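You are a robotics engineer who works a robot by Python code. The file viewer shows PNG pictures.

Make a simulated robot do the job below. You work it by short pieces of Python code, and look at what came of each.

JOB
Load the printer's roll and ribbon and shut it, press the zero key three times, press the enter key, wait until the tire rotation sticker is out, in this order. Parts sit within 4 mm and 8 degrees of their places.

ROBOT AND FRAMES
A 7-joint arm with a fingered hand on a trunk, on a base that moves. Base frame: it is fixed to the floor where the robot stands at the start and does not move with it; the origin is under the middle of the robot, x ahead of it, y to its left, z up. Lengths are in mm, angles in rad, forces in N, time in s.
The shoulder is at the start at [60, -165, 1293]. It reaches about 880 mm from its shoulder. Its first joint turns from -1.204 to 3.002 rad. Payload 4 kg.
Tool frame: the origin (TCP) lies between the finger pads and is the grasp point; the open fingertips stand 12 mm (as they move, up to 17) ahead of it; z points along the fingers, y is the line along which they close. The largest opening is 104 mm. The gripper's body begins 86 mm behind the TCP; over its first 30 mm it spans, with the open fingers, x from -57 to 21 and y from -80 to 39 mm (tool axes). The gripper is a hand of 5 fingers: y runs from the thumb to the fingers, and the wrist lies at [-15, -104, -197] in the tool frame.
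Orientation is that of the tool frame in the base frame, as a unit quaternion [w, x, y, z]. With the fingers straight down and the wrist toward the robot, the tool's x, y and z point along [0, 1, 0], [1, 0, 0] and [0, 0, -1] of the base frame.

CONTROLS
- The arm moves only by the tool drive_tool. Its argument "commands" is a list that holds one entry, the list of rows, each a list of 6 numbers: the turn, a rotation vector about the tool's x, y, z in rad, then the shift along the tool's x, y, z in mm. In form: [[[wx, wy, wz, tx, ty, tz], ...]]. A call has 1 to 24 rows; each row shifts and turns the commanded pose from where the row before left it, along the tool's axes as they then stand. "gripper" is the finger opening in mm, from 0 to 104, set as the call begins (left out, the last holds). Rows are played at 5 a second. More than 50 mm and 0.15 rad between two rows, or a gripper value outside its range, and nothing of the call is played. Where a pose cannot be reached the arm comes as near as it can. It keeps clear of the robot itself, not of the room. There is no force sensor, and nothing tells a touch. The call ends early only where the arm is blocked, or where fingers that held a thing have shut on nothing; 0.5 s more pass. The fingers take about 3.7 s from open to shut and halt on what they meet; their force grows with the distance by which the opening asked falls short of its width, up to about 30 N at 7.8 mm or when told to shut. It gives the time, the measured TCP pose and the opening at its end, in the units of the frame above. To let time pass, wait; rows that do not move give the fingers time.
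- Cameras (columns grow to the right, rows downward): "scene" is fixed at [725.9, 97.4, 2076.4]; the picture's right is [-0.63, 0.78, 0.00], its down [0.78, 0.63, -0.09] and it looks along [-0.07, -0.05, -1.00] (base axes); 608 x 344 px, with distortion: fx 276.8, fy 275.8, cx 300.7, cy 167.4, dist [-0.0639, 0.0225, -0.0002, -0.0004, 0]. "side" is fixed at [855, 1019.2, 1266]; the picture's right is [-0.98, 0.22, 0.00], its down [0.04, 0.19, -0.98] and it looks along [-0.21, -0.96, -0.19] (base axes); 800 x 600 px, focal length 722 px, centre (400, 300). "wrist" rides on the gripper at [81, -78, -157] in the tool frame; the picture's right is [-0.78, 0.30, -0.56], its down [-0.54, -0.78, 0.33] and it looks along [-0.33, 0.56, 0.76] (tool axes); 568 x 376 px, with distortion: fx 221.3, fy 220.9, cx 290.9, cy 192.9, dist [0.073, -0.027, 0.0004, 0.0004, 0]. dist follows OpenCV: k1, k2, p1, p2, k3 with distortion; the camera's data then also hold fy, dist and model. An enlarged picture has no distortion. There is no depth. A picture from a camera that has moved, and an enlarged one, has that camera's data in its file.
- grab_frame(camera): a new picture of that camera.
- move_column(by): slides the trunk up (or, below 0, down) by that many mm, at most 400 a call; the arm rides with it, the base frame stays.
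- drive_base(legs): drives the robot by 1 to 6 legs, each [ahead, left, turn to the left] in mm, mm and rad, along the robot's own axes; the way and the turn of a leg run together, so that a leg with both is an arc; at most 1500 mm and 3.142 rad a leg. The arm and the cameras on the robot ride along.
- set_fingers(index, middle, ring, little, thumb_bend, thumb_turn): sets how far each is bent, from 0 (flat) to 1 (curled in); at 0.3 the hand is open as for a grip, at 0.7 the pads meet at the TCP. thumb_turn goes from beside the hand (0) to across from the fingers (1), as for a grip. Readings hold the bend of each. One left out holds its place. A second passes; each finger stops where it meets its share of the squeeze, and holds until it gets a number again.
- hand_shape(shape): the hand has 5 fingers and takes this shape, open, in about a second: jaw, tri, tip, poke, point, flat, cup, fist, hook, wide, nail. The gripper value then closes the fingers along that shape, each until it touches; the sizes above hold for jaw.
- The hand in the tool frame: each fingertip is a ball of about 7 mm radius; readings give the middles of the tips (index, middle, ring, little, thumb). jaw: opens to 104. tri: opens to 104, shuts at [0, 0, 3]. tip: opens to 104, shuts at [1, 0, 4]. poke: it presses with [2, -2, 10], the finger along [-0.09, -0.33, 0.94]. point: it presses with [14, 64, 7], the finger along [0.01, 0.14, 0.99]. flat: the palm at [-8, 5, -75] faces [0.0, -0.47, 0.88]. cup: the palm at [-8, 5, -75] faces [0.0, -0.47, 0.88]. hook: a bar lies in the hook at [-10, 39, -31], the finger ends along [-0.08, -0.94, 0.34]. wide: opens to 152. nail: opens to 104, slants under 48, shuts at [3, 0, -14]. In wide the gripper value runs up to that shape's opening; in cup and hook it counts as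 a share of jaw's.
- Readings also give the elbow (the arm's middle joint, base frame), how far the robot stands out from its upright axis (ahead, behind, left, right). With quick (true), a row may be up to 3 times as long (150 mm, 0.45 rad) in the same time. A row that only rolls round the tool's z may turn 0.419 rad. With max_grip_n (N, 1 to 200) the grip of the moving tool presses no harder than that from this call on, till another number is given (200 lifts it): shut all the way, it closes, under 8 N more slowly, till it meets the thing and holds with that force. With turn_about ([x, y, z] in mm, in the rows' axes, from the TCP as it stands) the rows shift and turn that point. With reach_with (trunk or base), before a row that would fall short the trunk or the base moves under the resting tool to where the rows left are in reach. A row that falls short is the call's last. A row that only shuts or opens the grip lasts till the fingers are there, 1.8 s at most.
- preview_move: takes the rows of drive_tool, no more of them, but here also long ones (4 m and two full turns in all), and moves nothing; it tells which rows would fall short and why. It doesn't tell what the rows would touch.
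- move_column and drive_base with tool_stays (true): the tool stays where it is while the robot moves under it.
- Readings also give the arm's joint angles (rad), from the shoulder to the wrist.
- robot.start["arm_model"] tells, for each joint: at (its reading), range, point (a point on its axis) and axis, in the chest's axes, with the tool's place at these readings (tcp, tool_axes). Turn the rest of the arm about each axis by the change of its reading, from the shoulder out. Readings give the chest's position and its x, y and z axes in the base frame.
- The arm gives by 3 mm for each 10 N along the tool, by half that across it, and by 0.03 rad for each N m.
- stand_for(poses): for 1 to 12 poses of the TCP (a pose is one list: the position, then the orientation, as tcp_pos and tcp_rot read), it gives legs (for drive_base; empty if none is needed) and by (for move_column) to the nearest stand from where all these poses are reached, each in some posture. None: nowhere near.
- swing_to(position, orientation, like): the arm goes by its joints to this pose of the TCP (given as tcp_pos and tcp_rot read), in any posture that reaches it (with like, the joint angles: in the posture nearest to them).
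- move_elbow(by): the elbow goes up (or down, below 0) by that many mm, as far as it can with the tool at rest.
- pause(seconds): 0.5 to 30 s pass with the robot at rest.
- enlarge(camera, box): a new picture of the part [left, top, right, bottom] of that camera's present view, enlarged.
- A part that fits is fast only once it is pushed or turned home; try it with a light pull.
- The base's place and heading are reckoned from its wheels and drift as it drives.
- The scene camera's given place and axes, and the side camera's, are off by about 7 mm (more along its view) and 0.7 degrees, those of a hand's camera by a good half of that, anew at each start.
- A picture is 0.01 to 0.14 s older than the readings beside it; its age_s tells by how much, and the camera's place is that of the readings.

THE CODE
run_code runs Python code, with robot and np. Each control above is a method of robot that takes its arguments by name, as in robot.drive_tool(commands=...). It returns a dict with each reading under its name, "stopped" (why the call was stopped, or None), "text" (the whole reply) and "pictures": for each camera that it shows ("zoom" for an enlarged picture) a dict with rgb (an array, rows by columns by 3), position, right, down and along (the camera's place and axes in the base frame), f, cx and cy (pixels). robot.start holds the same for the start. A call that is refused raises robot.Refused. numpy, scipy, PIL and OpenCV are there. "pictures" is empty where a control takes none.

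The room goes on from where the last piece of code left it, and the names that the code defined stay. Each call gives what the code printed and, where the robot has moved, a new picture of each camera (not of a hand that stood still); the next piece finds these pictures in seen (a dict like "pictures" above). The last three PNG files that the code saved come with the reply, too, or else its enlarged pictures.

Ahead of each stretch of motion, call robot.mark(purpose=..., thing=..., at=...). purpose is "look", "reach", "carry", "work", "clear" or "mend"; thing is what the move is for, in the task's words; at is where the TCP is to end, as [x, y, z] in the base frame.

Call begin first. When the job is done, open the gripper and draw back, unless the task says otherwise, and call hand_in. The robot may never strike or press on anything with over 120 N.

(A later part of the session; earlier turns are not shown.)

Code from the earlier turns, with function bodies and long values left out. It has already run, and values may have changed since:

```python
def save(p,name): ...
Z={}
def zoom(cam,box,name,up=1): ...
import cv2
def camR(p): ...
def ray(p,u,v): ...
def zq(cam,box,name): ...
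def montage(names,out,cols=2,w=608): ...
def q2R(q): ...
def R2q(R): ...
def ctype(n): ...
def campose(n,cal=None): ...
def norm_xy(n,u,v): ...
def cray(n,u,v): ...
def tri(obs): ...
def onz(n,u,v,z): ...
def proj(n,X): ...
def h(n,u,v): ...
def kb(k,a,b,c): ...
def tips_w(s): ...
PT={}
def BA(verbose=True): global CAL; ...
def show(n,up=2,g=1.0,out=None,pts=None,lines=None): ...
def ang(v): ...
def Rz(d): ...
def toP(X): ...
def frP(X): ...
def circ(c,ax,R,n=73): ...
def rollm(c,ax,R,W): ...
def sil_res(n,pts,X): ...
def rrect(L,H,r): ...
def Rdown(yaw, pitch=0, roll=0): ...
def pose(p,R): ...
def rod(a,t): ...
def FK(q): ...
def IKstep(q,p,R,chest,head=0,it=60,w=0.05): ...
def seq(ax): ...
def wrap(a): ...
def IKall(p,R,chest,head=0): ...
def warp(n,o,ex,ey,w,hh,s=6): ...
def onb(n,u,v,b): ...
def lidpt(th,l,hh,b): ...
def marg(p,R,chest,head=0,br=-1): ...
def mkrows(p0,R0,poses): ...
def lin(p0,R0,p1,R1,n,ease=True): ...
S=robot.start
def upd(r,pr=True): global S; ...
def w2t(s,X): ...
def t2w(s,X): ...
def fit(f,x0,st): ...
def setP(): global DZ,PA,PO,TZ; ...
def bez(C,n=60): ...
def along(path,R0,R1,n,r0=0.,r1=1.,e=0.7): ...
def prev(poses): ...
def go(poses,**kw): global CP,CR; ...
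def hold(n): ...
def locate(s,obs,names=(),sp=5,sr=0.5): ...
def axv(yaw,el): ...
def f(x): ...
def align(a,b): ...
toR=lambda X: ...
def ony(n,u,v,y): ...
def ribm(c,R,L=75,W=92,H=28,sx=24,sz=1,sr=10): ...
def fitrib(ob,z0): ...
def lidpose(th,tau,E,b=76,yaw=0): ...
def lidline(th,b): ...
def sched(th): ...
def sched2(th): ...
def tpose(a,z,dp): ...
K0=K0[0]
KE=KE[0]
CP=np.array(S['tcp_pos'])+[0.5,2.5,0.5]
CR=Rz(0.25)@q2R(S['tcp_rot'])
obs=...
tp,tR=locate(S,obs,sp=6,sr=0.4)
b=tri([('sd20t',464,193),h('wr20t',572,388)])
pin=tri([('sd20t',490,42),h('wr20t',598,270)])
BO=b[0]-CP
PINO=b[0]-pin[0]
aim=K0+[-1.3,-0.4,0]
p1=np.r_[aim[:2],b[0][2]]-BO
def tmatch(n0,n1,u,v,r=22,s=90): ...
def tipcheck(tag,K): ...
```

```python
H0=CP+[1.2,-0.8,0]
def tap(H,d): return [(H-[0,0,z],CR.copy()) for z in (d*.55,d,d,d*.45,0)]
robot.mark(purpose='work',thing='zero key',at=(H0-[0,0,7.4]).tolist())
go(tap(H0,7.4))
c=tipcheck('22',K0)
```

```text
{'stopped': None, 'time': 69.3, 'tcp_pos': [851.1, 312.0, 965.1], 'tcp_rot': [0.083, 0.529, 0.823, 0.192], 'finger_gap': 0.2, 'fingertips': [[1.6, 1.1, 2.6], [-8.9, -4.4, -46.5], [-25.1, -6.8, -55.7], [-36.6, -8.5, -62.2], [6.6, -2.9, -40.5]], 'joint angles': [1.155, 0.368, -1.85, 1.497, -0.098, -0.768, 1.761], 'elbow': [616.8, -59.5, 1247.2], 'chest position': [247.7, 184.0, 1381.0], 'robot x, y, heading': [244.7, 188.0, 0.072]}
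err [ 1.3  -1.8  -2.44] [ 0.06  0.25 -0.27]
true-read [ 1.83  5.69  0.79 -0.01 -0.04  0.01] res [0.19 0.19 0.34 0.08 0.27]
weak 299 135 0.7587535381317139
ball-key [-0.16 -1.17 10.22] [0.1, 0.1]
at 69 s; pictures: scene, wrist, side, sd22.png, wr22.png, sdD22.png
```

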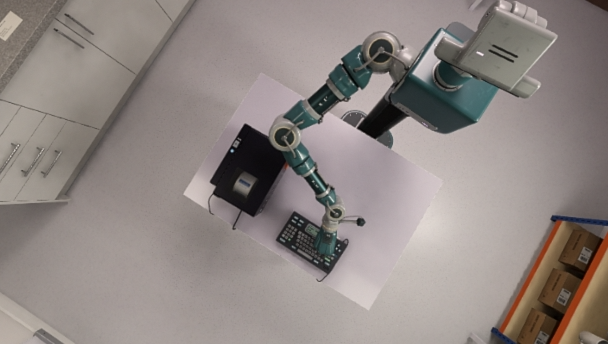

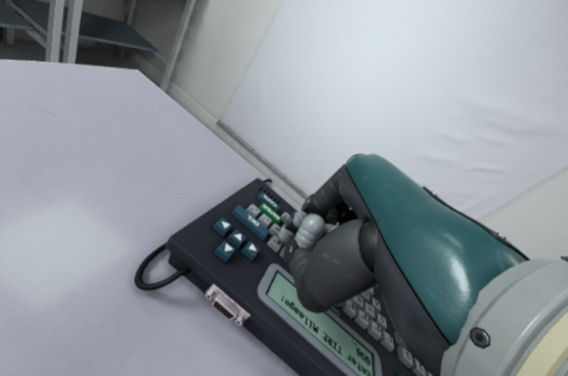

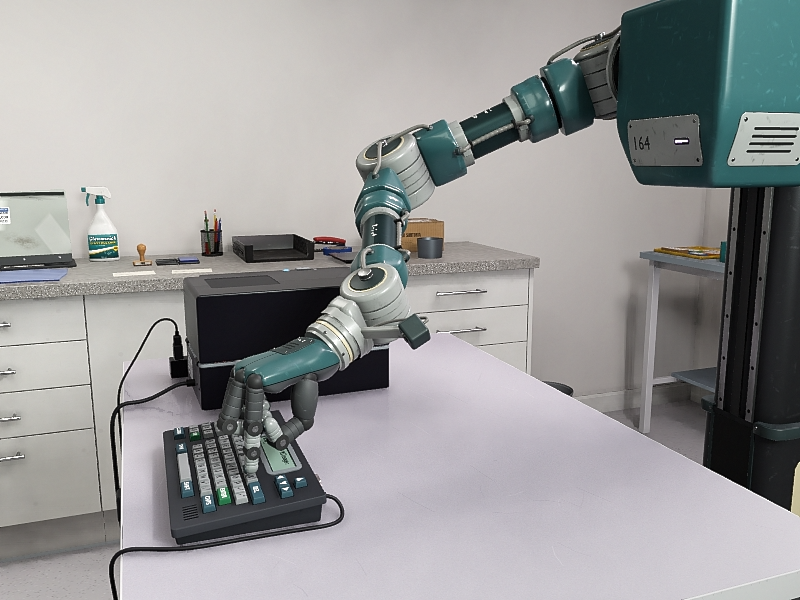

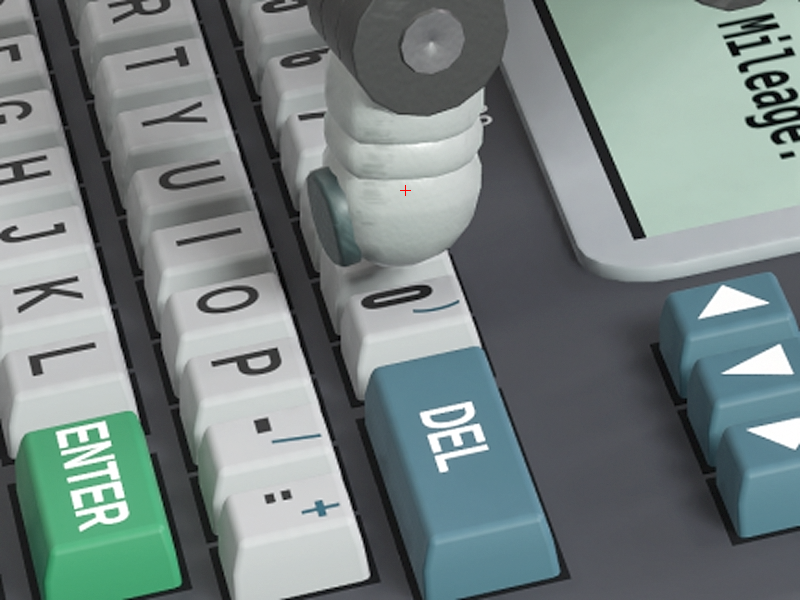

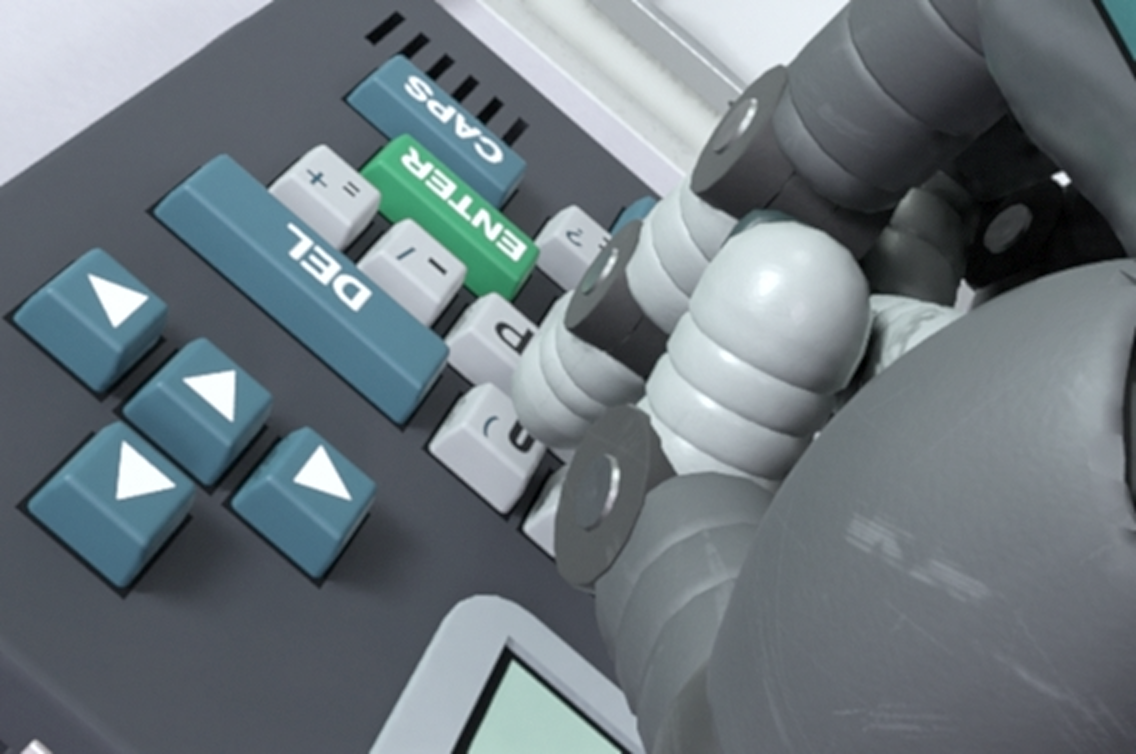

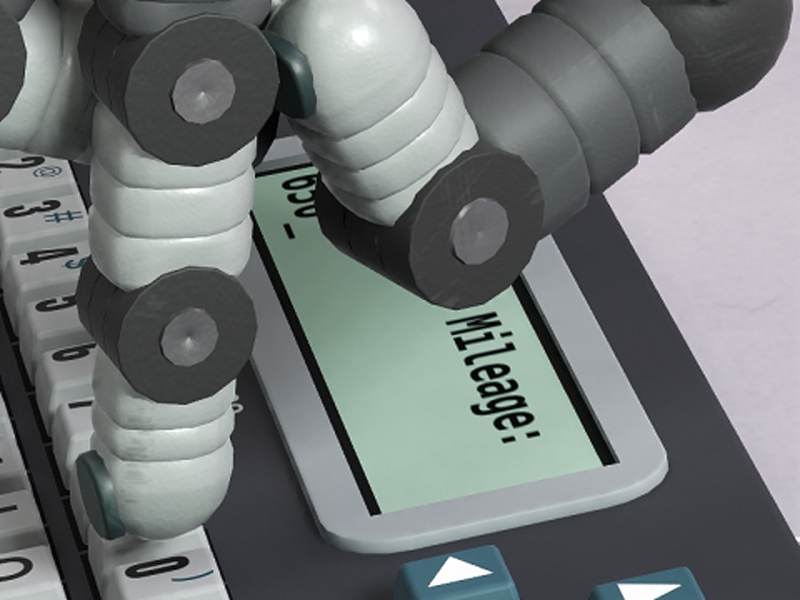

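```python
H0=H0+[-0.3,0.3,0]
go(tap(H0,7.4))
c=tipcheck('23',K0)
zq('scene',[300,219,336,246],'scD');show('scD',1)
```

```text
{'stopped': None, 'time': 70.7, 'tcp_pos': [850.1, 311.6, 965.7], 'tcp_rot': [0.083, 0.529, 0.823, 0.192], 'finger_gap': 0.2, 'fingertips': [[1.6, 1.1, 2.6], [-8.9, -4.4, -46.5], [-25.1, -6.8, -55.7], [-36.6, -8.5, -62.2], [6.6, -2.9, -40.5]], 'joint angles': [1.15, 0.37, -1.845, 1.501, -0.098, -0.773, 1.752], 'elbow': [614.4, -58.6, 1243.3], 'chest position': [247.7, 184.0, 1381.0], 'robot x, y, heading': [244.6, 188.0, 0.072]}
err [ 0.6  -2.5  -1.84] [ 0.06  0.25 -0.27]
true-read [ 0.98  5.1   1.35 -0.01 -0.04  0.04] res [0.23 0.13 0.43 0.05 0.28]
weak 299 135 0.7343683838844299
ball-key [-1.32 -0.5  10.35] [0.0, 0.0]
at 71 s; pictures: scene, wrist, side, wr23.png, sdD23.png, scD.png
```

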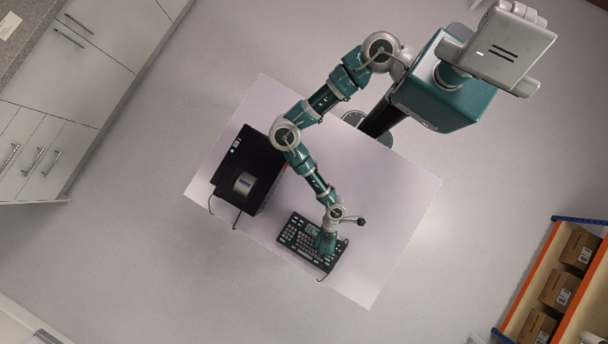

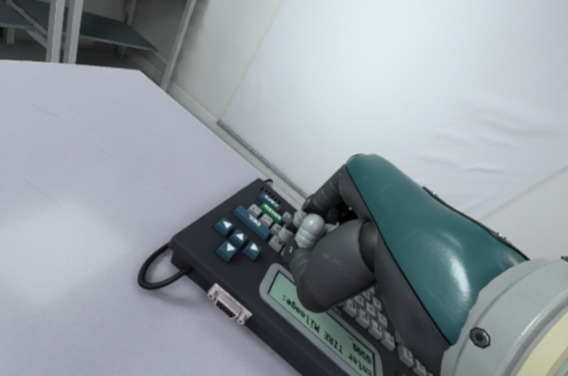

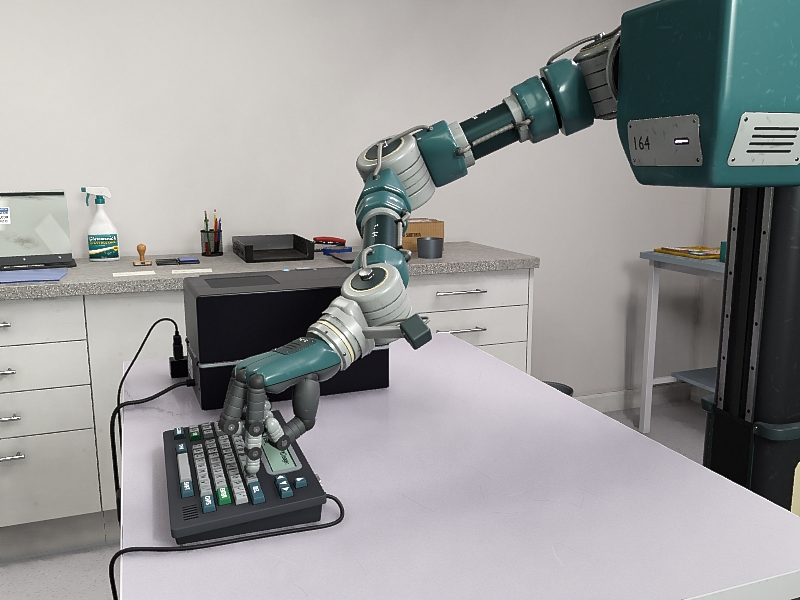

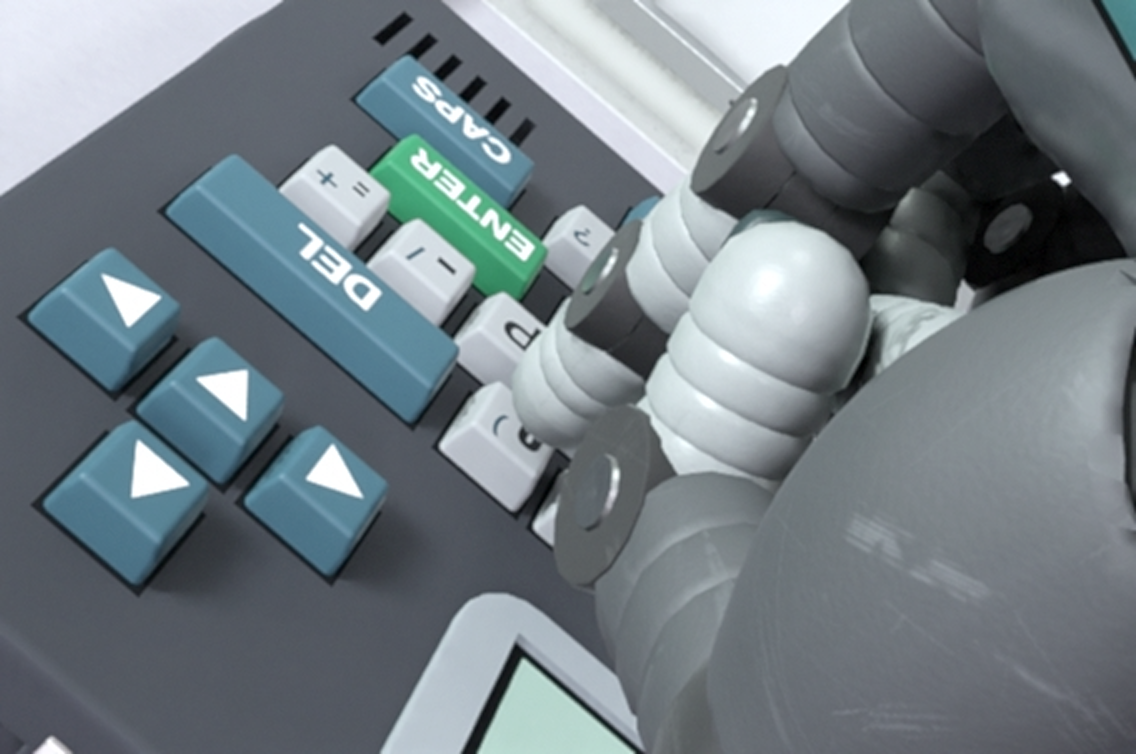

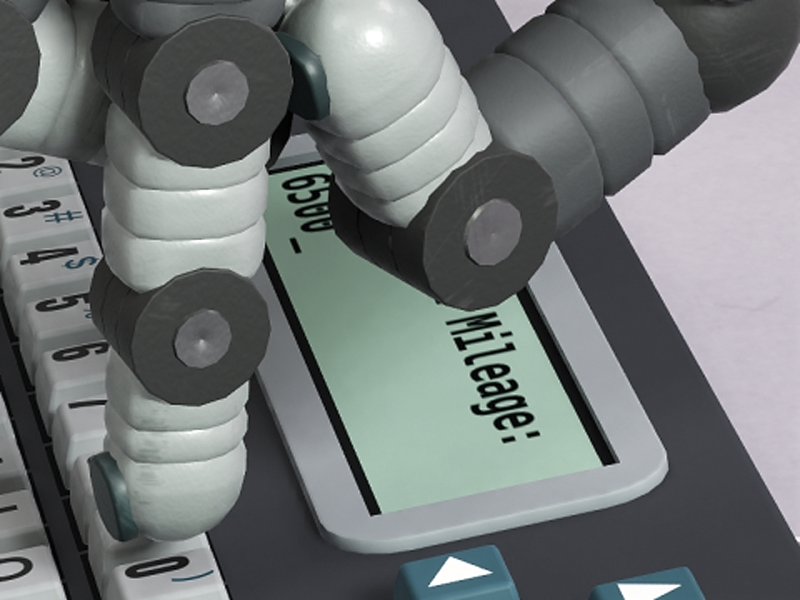

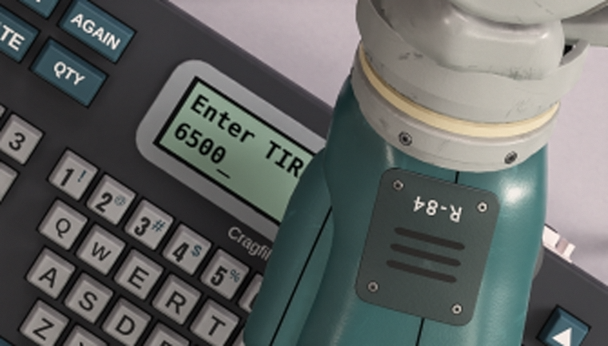

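```python
go(tap(H0,7.4))
zq('scene',[300,219,336,246],'scD');show('scD',1)
```

```text
{'stopped': None, 'time': 72.1, 'tcp_pos': [850.6, 312.3, 965.3], 'tcp_rot': [0.083, 0.529, 0.822, 0.192], 'finger_gap': 0.2, 'fingertips': [[1.6, 1.1, 2.6], [-8.9, -4.4, -46.5], [-25.1, -6.8, -55.7], [-36.6, -8.5, -62.2], [6.6, -2.9, -40.5]], 'joint angles': [1.147, 0.372, -1.838, 1.504, -0.096, -0.773, 1.745], 'elbow': [616.9, -59.5, 1241.5], 'chest position': [247.7, 183.9, 1381.0], 'robot x, y, heading': [244.6, 188.0, 0.072]}
err [ 1.1  -1.8  -2.24] [ 0.08  0.24 -0.34]
at 72 s; pictures: scene, wrist, side, scD.png
```

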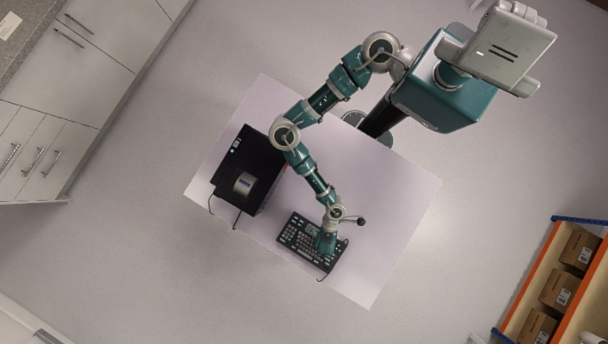

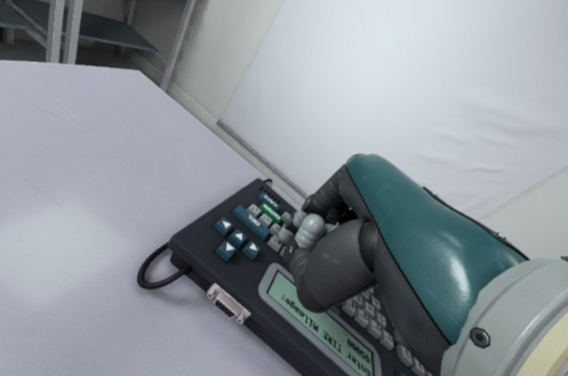

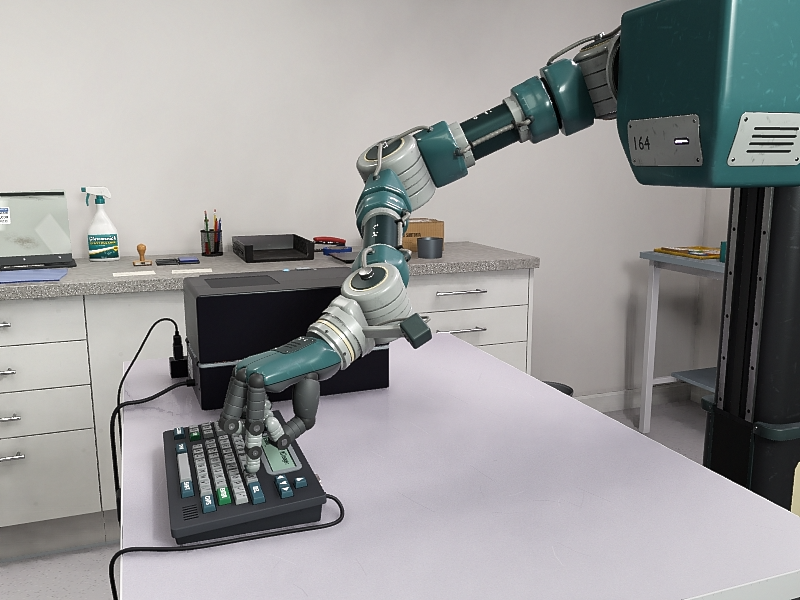

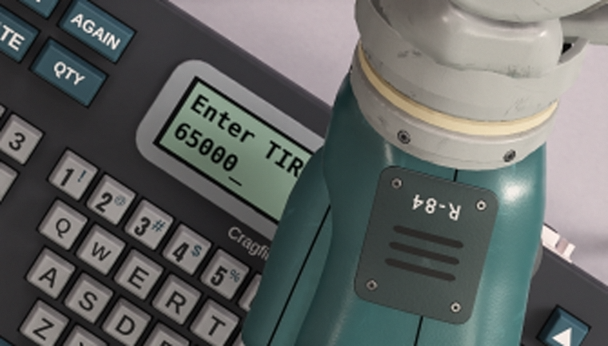

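```python
HE=H0+KE-K0+[0,0.5,0]
robot.mark(purpose='reach',thing='enter key',at=HE.tolist())
go(along(bez([CP,(CP+HE)/2+[0,0,16],HE]),CR,CR,5))
zq('side',[195,465,267,519],'sd25');show('sd25',1,0.8,pts=[KE,KE+[-1,0,10.3]])
zq('wrist',[225,185,345,285],'wr25');show('wr25',2,0.8)
```

```text
{'stopped': None, 'time': 73.5, 'tcp_pos': [878.1, 336.2, 963.8], 'tcp_rot': [0.084, 0.529, 0.822, 0.193], 'finger_gap': 0.2, 'fingertips': [[1.6, 1.1, 2.6], [-8.9, -4.4, -46.5], [-25.1, -6.8, -55.7], [-36.6, -8.5, -62.2], [6.6, -2.9, -40.5]], 'joint angles': [1.161, 0.272, -1.834, 1.344, -0.052, -0.703, 1.737], 'elbow': [618.4, -27.1, 1242.5], 'chest position': [247.9, 184.3, 1381.4], 'robot x, y, heading': [244.7, 188.0, 0.072]}
err [ 1.15 -2.98 -1.55] [ 0.11  0.08 -0.35]
at 74 s; pictures: scene, wrist, side, sd25.png, wr25.png
```

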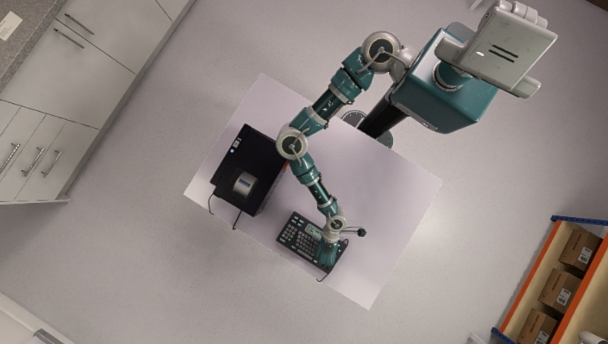

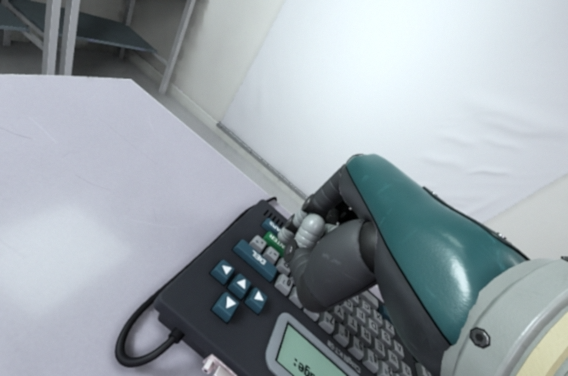

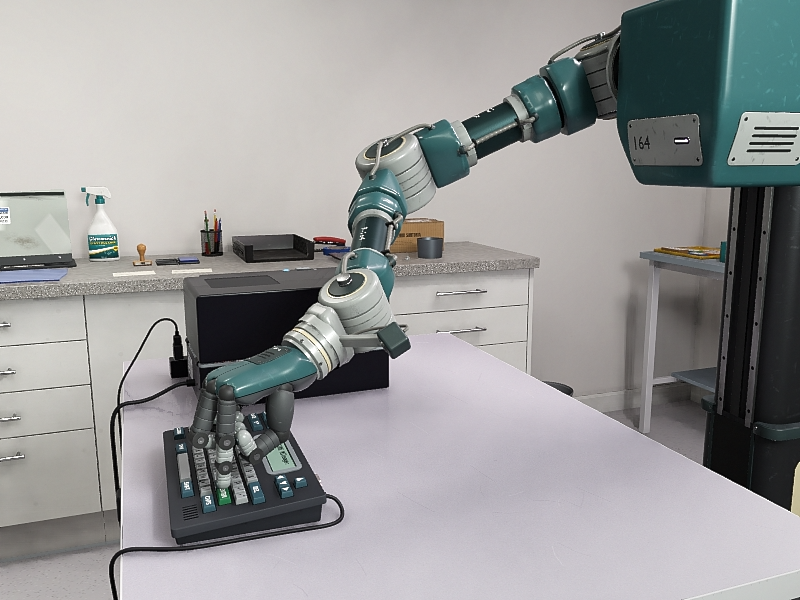

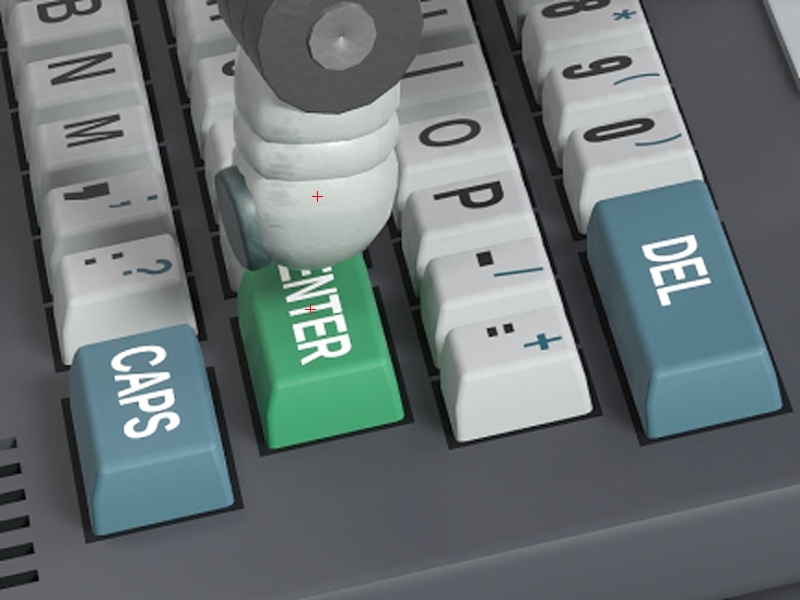

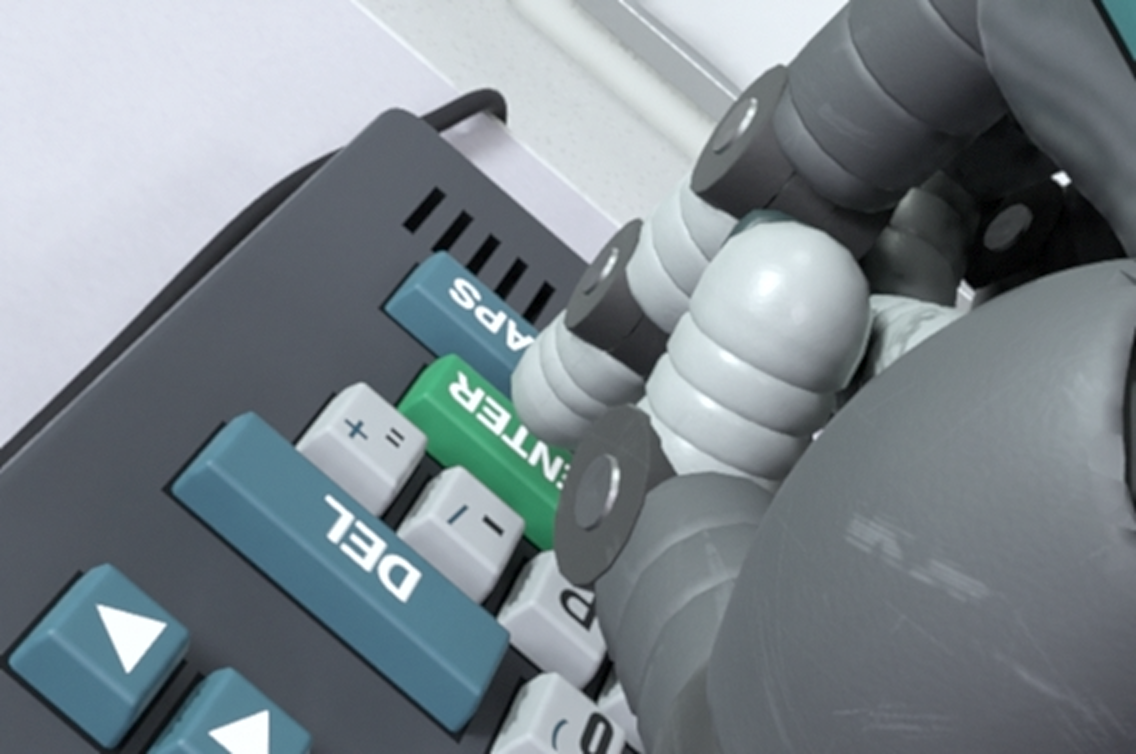

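```python
robot.mark(purpose='work',thing='enter key',at=(HE-[0,0,7.6]).tolist())
go(tap(HE,7.6))
zq('scene',[300,219,336,246],'scD');show('scD',1)
zq('scene',[225,110,315,180],'scP');show('scP',1,0.7)
```

```text
{'stopped': None, 'time': 75.1, 'tcp_pos': [877.5, 338.7, 965.0], 'tcp_rot': [0.083, 0.528, 0.823, 0.192], 'finger_gap': 0.2, 'fingertips': [[1.6, 1.1, 2.6], [-8.9, -4.4, -46.5], [-25.1, -6.8, -55.7], [-36.6, -8.5, -62.2], [6.6, -2.9, -40.5]], 'joint angles': [1.171, 0.271, -1.848, 1.344, -0.049, -0.705, 1.747], 'elbow': [625.0, -28.1, 1248.3], 'chest position': [247.8, 184.3, 1380.6], 'robot x, y, heading': [244.6, 188.0, 0.072]}
err [ 0.55 -0.48 -0.35] [ 0.05  0.23 -0.18]
at 75 s; pictures: scene, wrist, side, scD.png, scP.png
```

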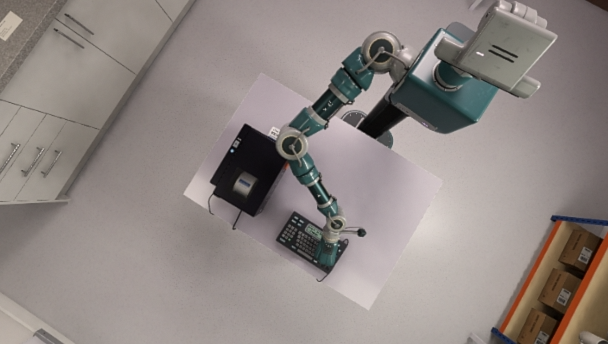

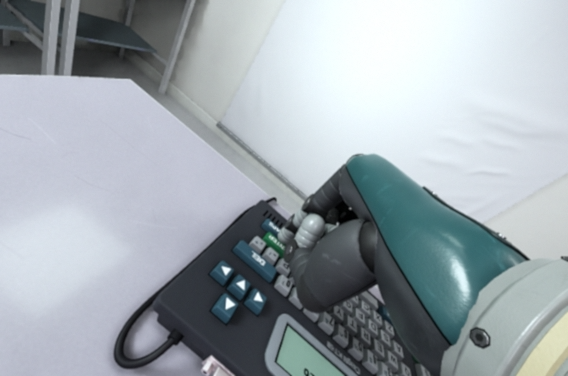

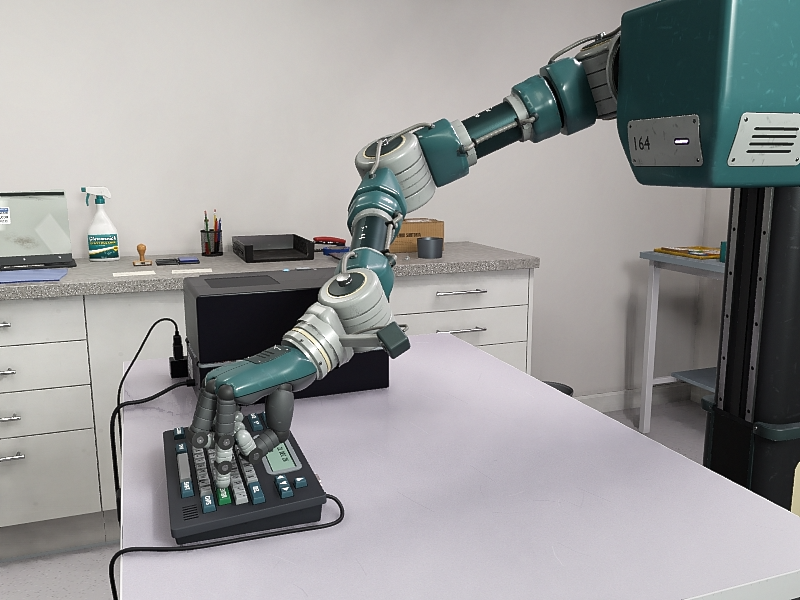

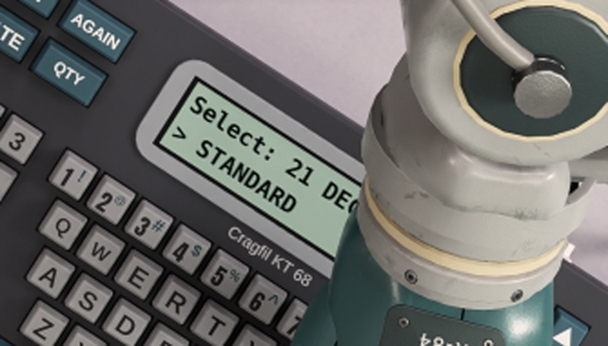

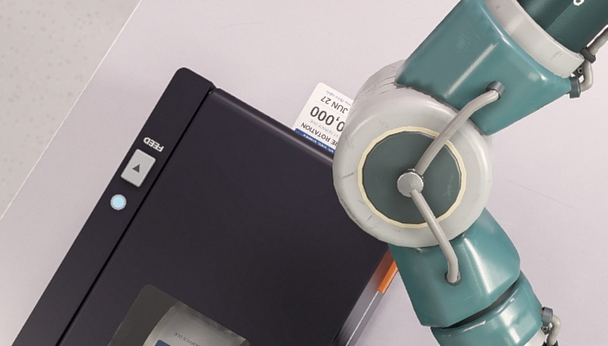

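```python
pe=np.array([745,310,1110.]);Re=Rdown(20,10,2)
ps=along(bez([CP,CP+[0,0,80],pe]),CR,Re,9,0.2,1)
robot.mark(purpose='clear',thing='enter key',at=pe.tolist())
if prev(ps):
    go(ps);upd(robot.hand_shape(shape='jaw'))
zq('scene',[250,115,300,150],'scS1')
upd(robot.pause(seconds=2))
zq('scene',[250,115,300,150],'scS2');montage(['scS1','scS2'],'m1.png')
zq('scene',[190,110,370,285],'scEnd');show('scEnd',2,0.7,pts=[PT[k] for k in ('led','n0','enter','kup')])
zq('side',[160,250,450,420],'sdEnd');show('sdEnd',1,0.8)
```

```text
max step 31.1 0.048
every row is in reach
fingertips at the last pose, as now bent (base frame): [[747.0, 311.0, 1106.0], [738.0, 294.0, 1154.0], [740.0, 277.0, 1161.0], [742.0, 265.0, 1167.0], [735.0, 310.0, 1149.0]]
{'stopped': None, 'time': 77.4, 'tcp_pos': [746.1, 307.3, 1108.9], 'tcp_rot': [0.034, 0.571, 0.817, 0.081], 'finger_gap': 0.2, 'fingertips': [[1.6, 1.1, 2.6], [-8.9, -4.4, -46.5], [-25.1, -6.8, -55.7], [-36.6, -8.5, -62.2], [6.6, -2.9, -40.5]], 'joint angles': [1.51, 0.408, -1.812, 2.011, 0.559, -1.236, 1.6], 'elbow': [638.7, -70.4, 1356.6], 'chest position': [247.6, 184.2, 1381.1], 'robot x, y, heading': [244.6, 188.0, 0.072]}
err [ 1.1 -2.7 -1.1] [ 0.08  0.2  -0.06]
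{'stopped': None, 'time': 78.3, 'tcp_pos': [746.0, 307.2, 1108.6], 'tcp_rot': [0.034, 0.571, 0.817, 0.081], 'finger_gap': 96.8, 'fingertips': [[5.7, 56.2, 3.7], [-11.2, 53.6, 4.7], [-26.5, 52.4, 2.0], [-44.2, 49.0, -15.1], [-0.1, -57.4, 2.6]], 'joint angles': [1.51, 0.408, -1.812, 2.011, 0.559, -1.236, 1.6], 'elbow': [638.7, -70.4, 1356.6], 'chest position': [247.5, 184.1, 1381.1], 'robot x, y, heading': [244.7, 188.0, 0.072]}
{'stopped': None, 'time': 80.3, 'tcp_pos': [745.9, 307.2, 1108.8], 'tcp_rot': [0.034, 0.571, 0.817, 0.081], 'finger_gap': 102.6, 'fingertips': [[5.7, 56.2, 3.7], [-10.8, 58.0, 4.0], [-28.5, 59.3, 0.1], [-44.9, 56.7, -19.4], [0.9, -59.8, 2.1]], 'joint angles': [1.51, 0.408, -1.812, 2.011, 0.559, -1.236, 1.6], 'elbow': [638.7, -70.4, 1356.6], 'chest position': [247.5, 184.1, 1381.1], 'robot x, y, heading': [244.6, 188.0, 0.072]}
at 80 s; pictures: scene, wrist, side, m1.png, scEnd.png, sdEnd.png
```

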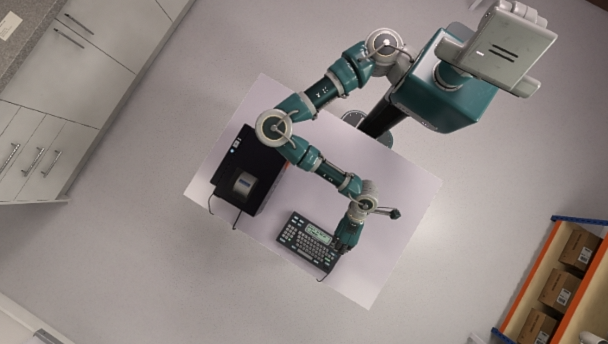

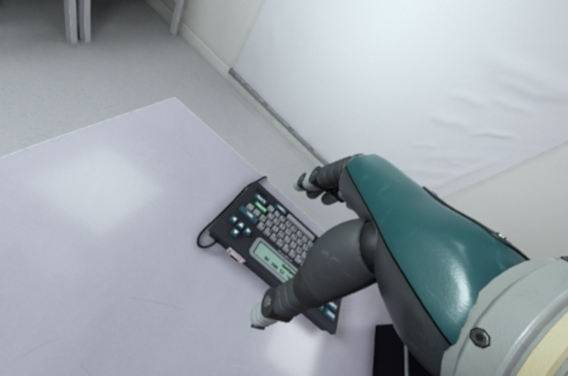

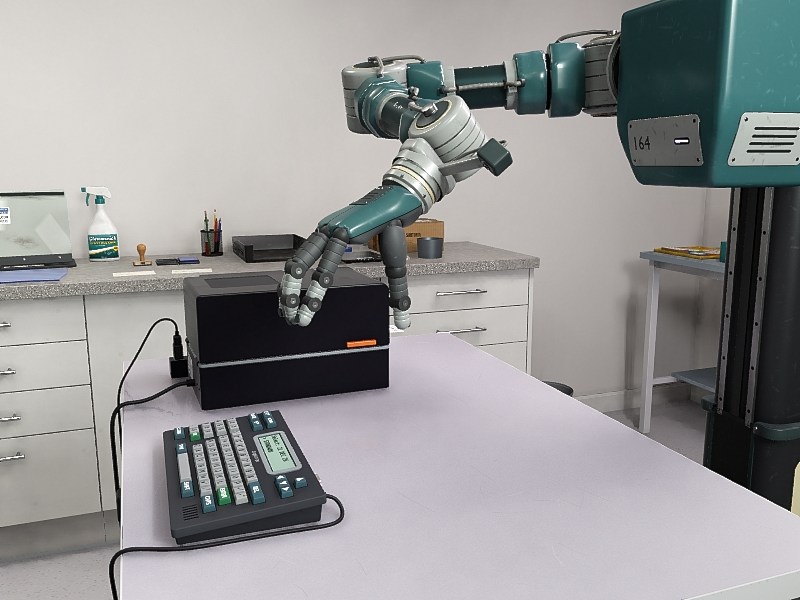

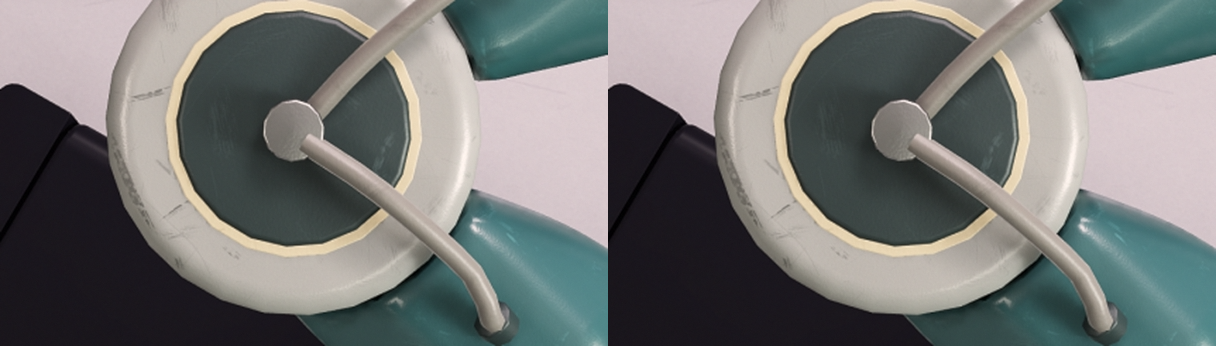

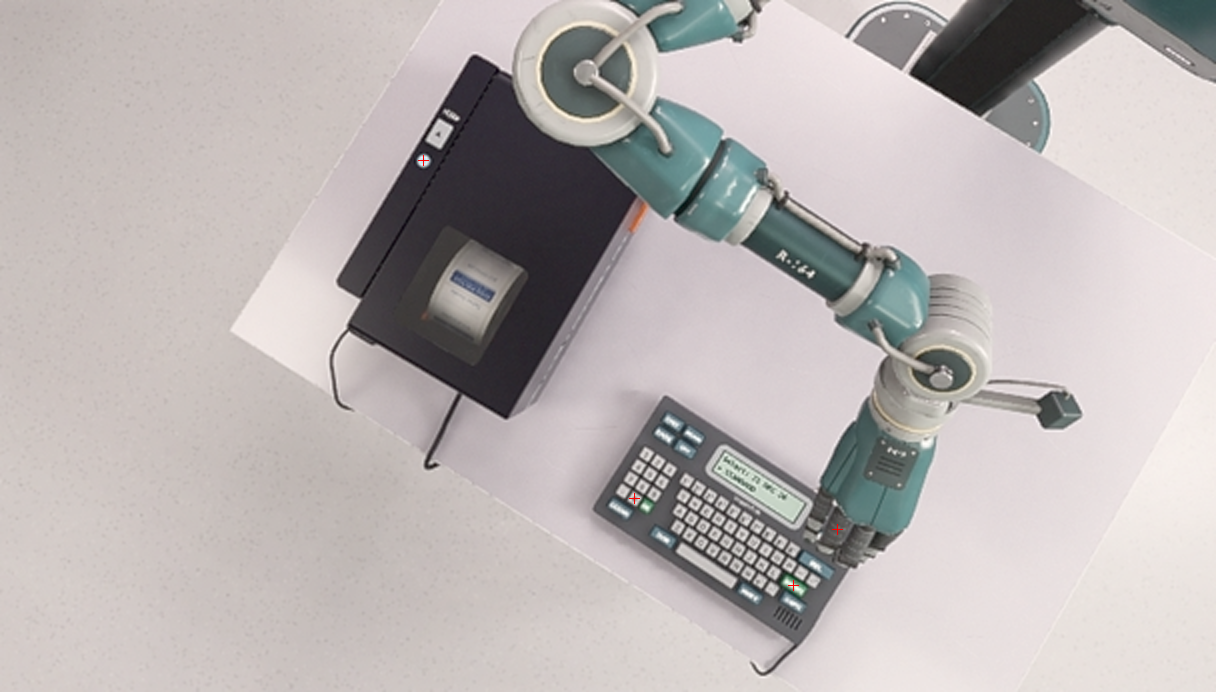

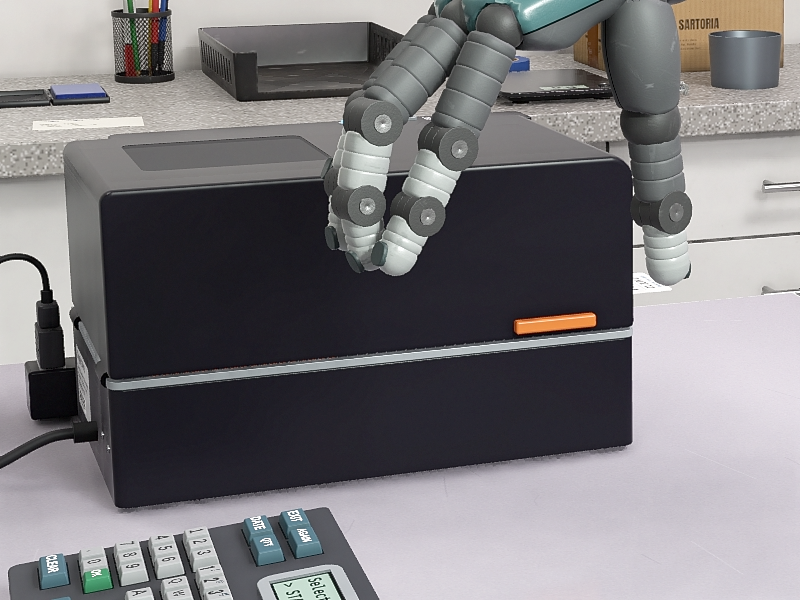

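```python
zq('side',[370,310,430,355],'sdS');show('sdS',1,1.3)
show('scP',2,0.9)
print('sticker end now',toP(onz('sdEnd',672,289,DZ+1)),'right after enter',toP(onz('scP',320,81,DZ+1)))
```

```text
sticker end now [-105.23   24.25  990.36] right after enter [-106.95  -25.53  990.36]
at 80 s; pictures: sdS.png, scP.png
```

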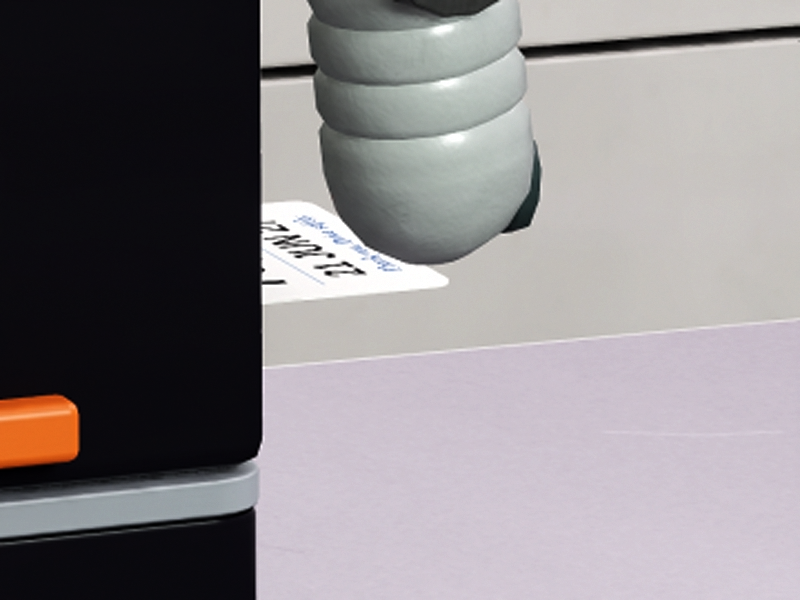

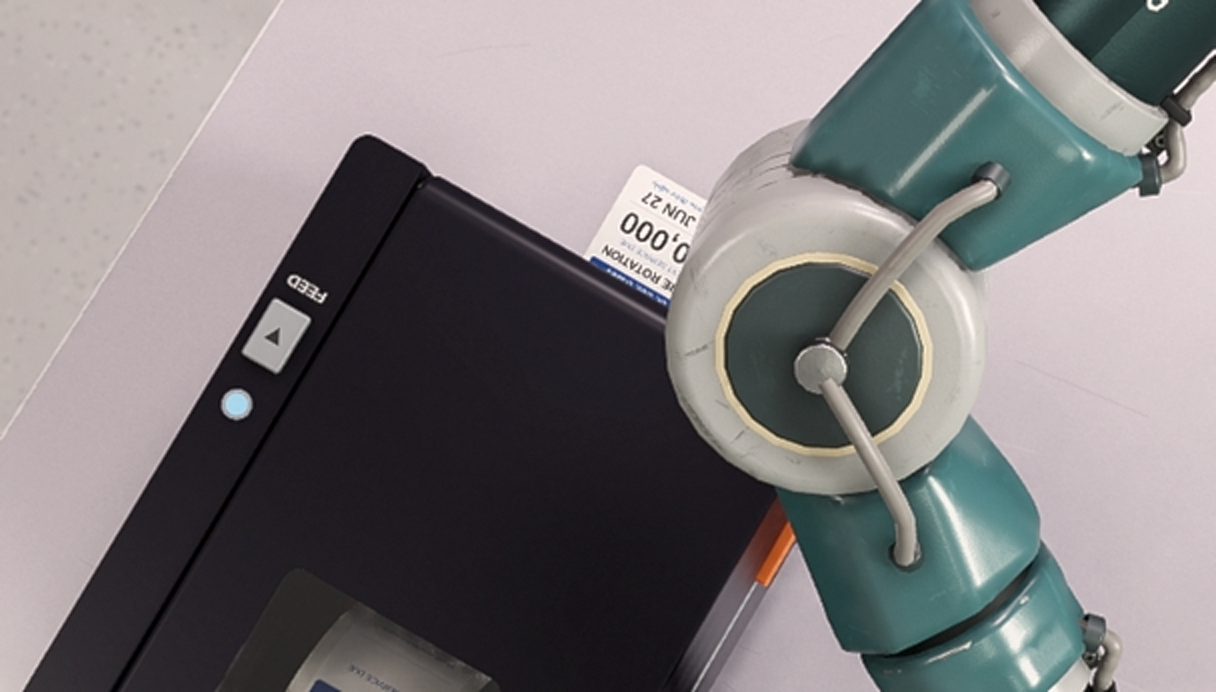

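Request:
hand_in()

```text
Handed in.
```

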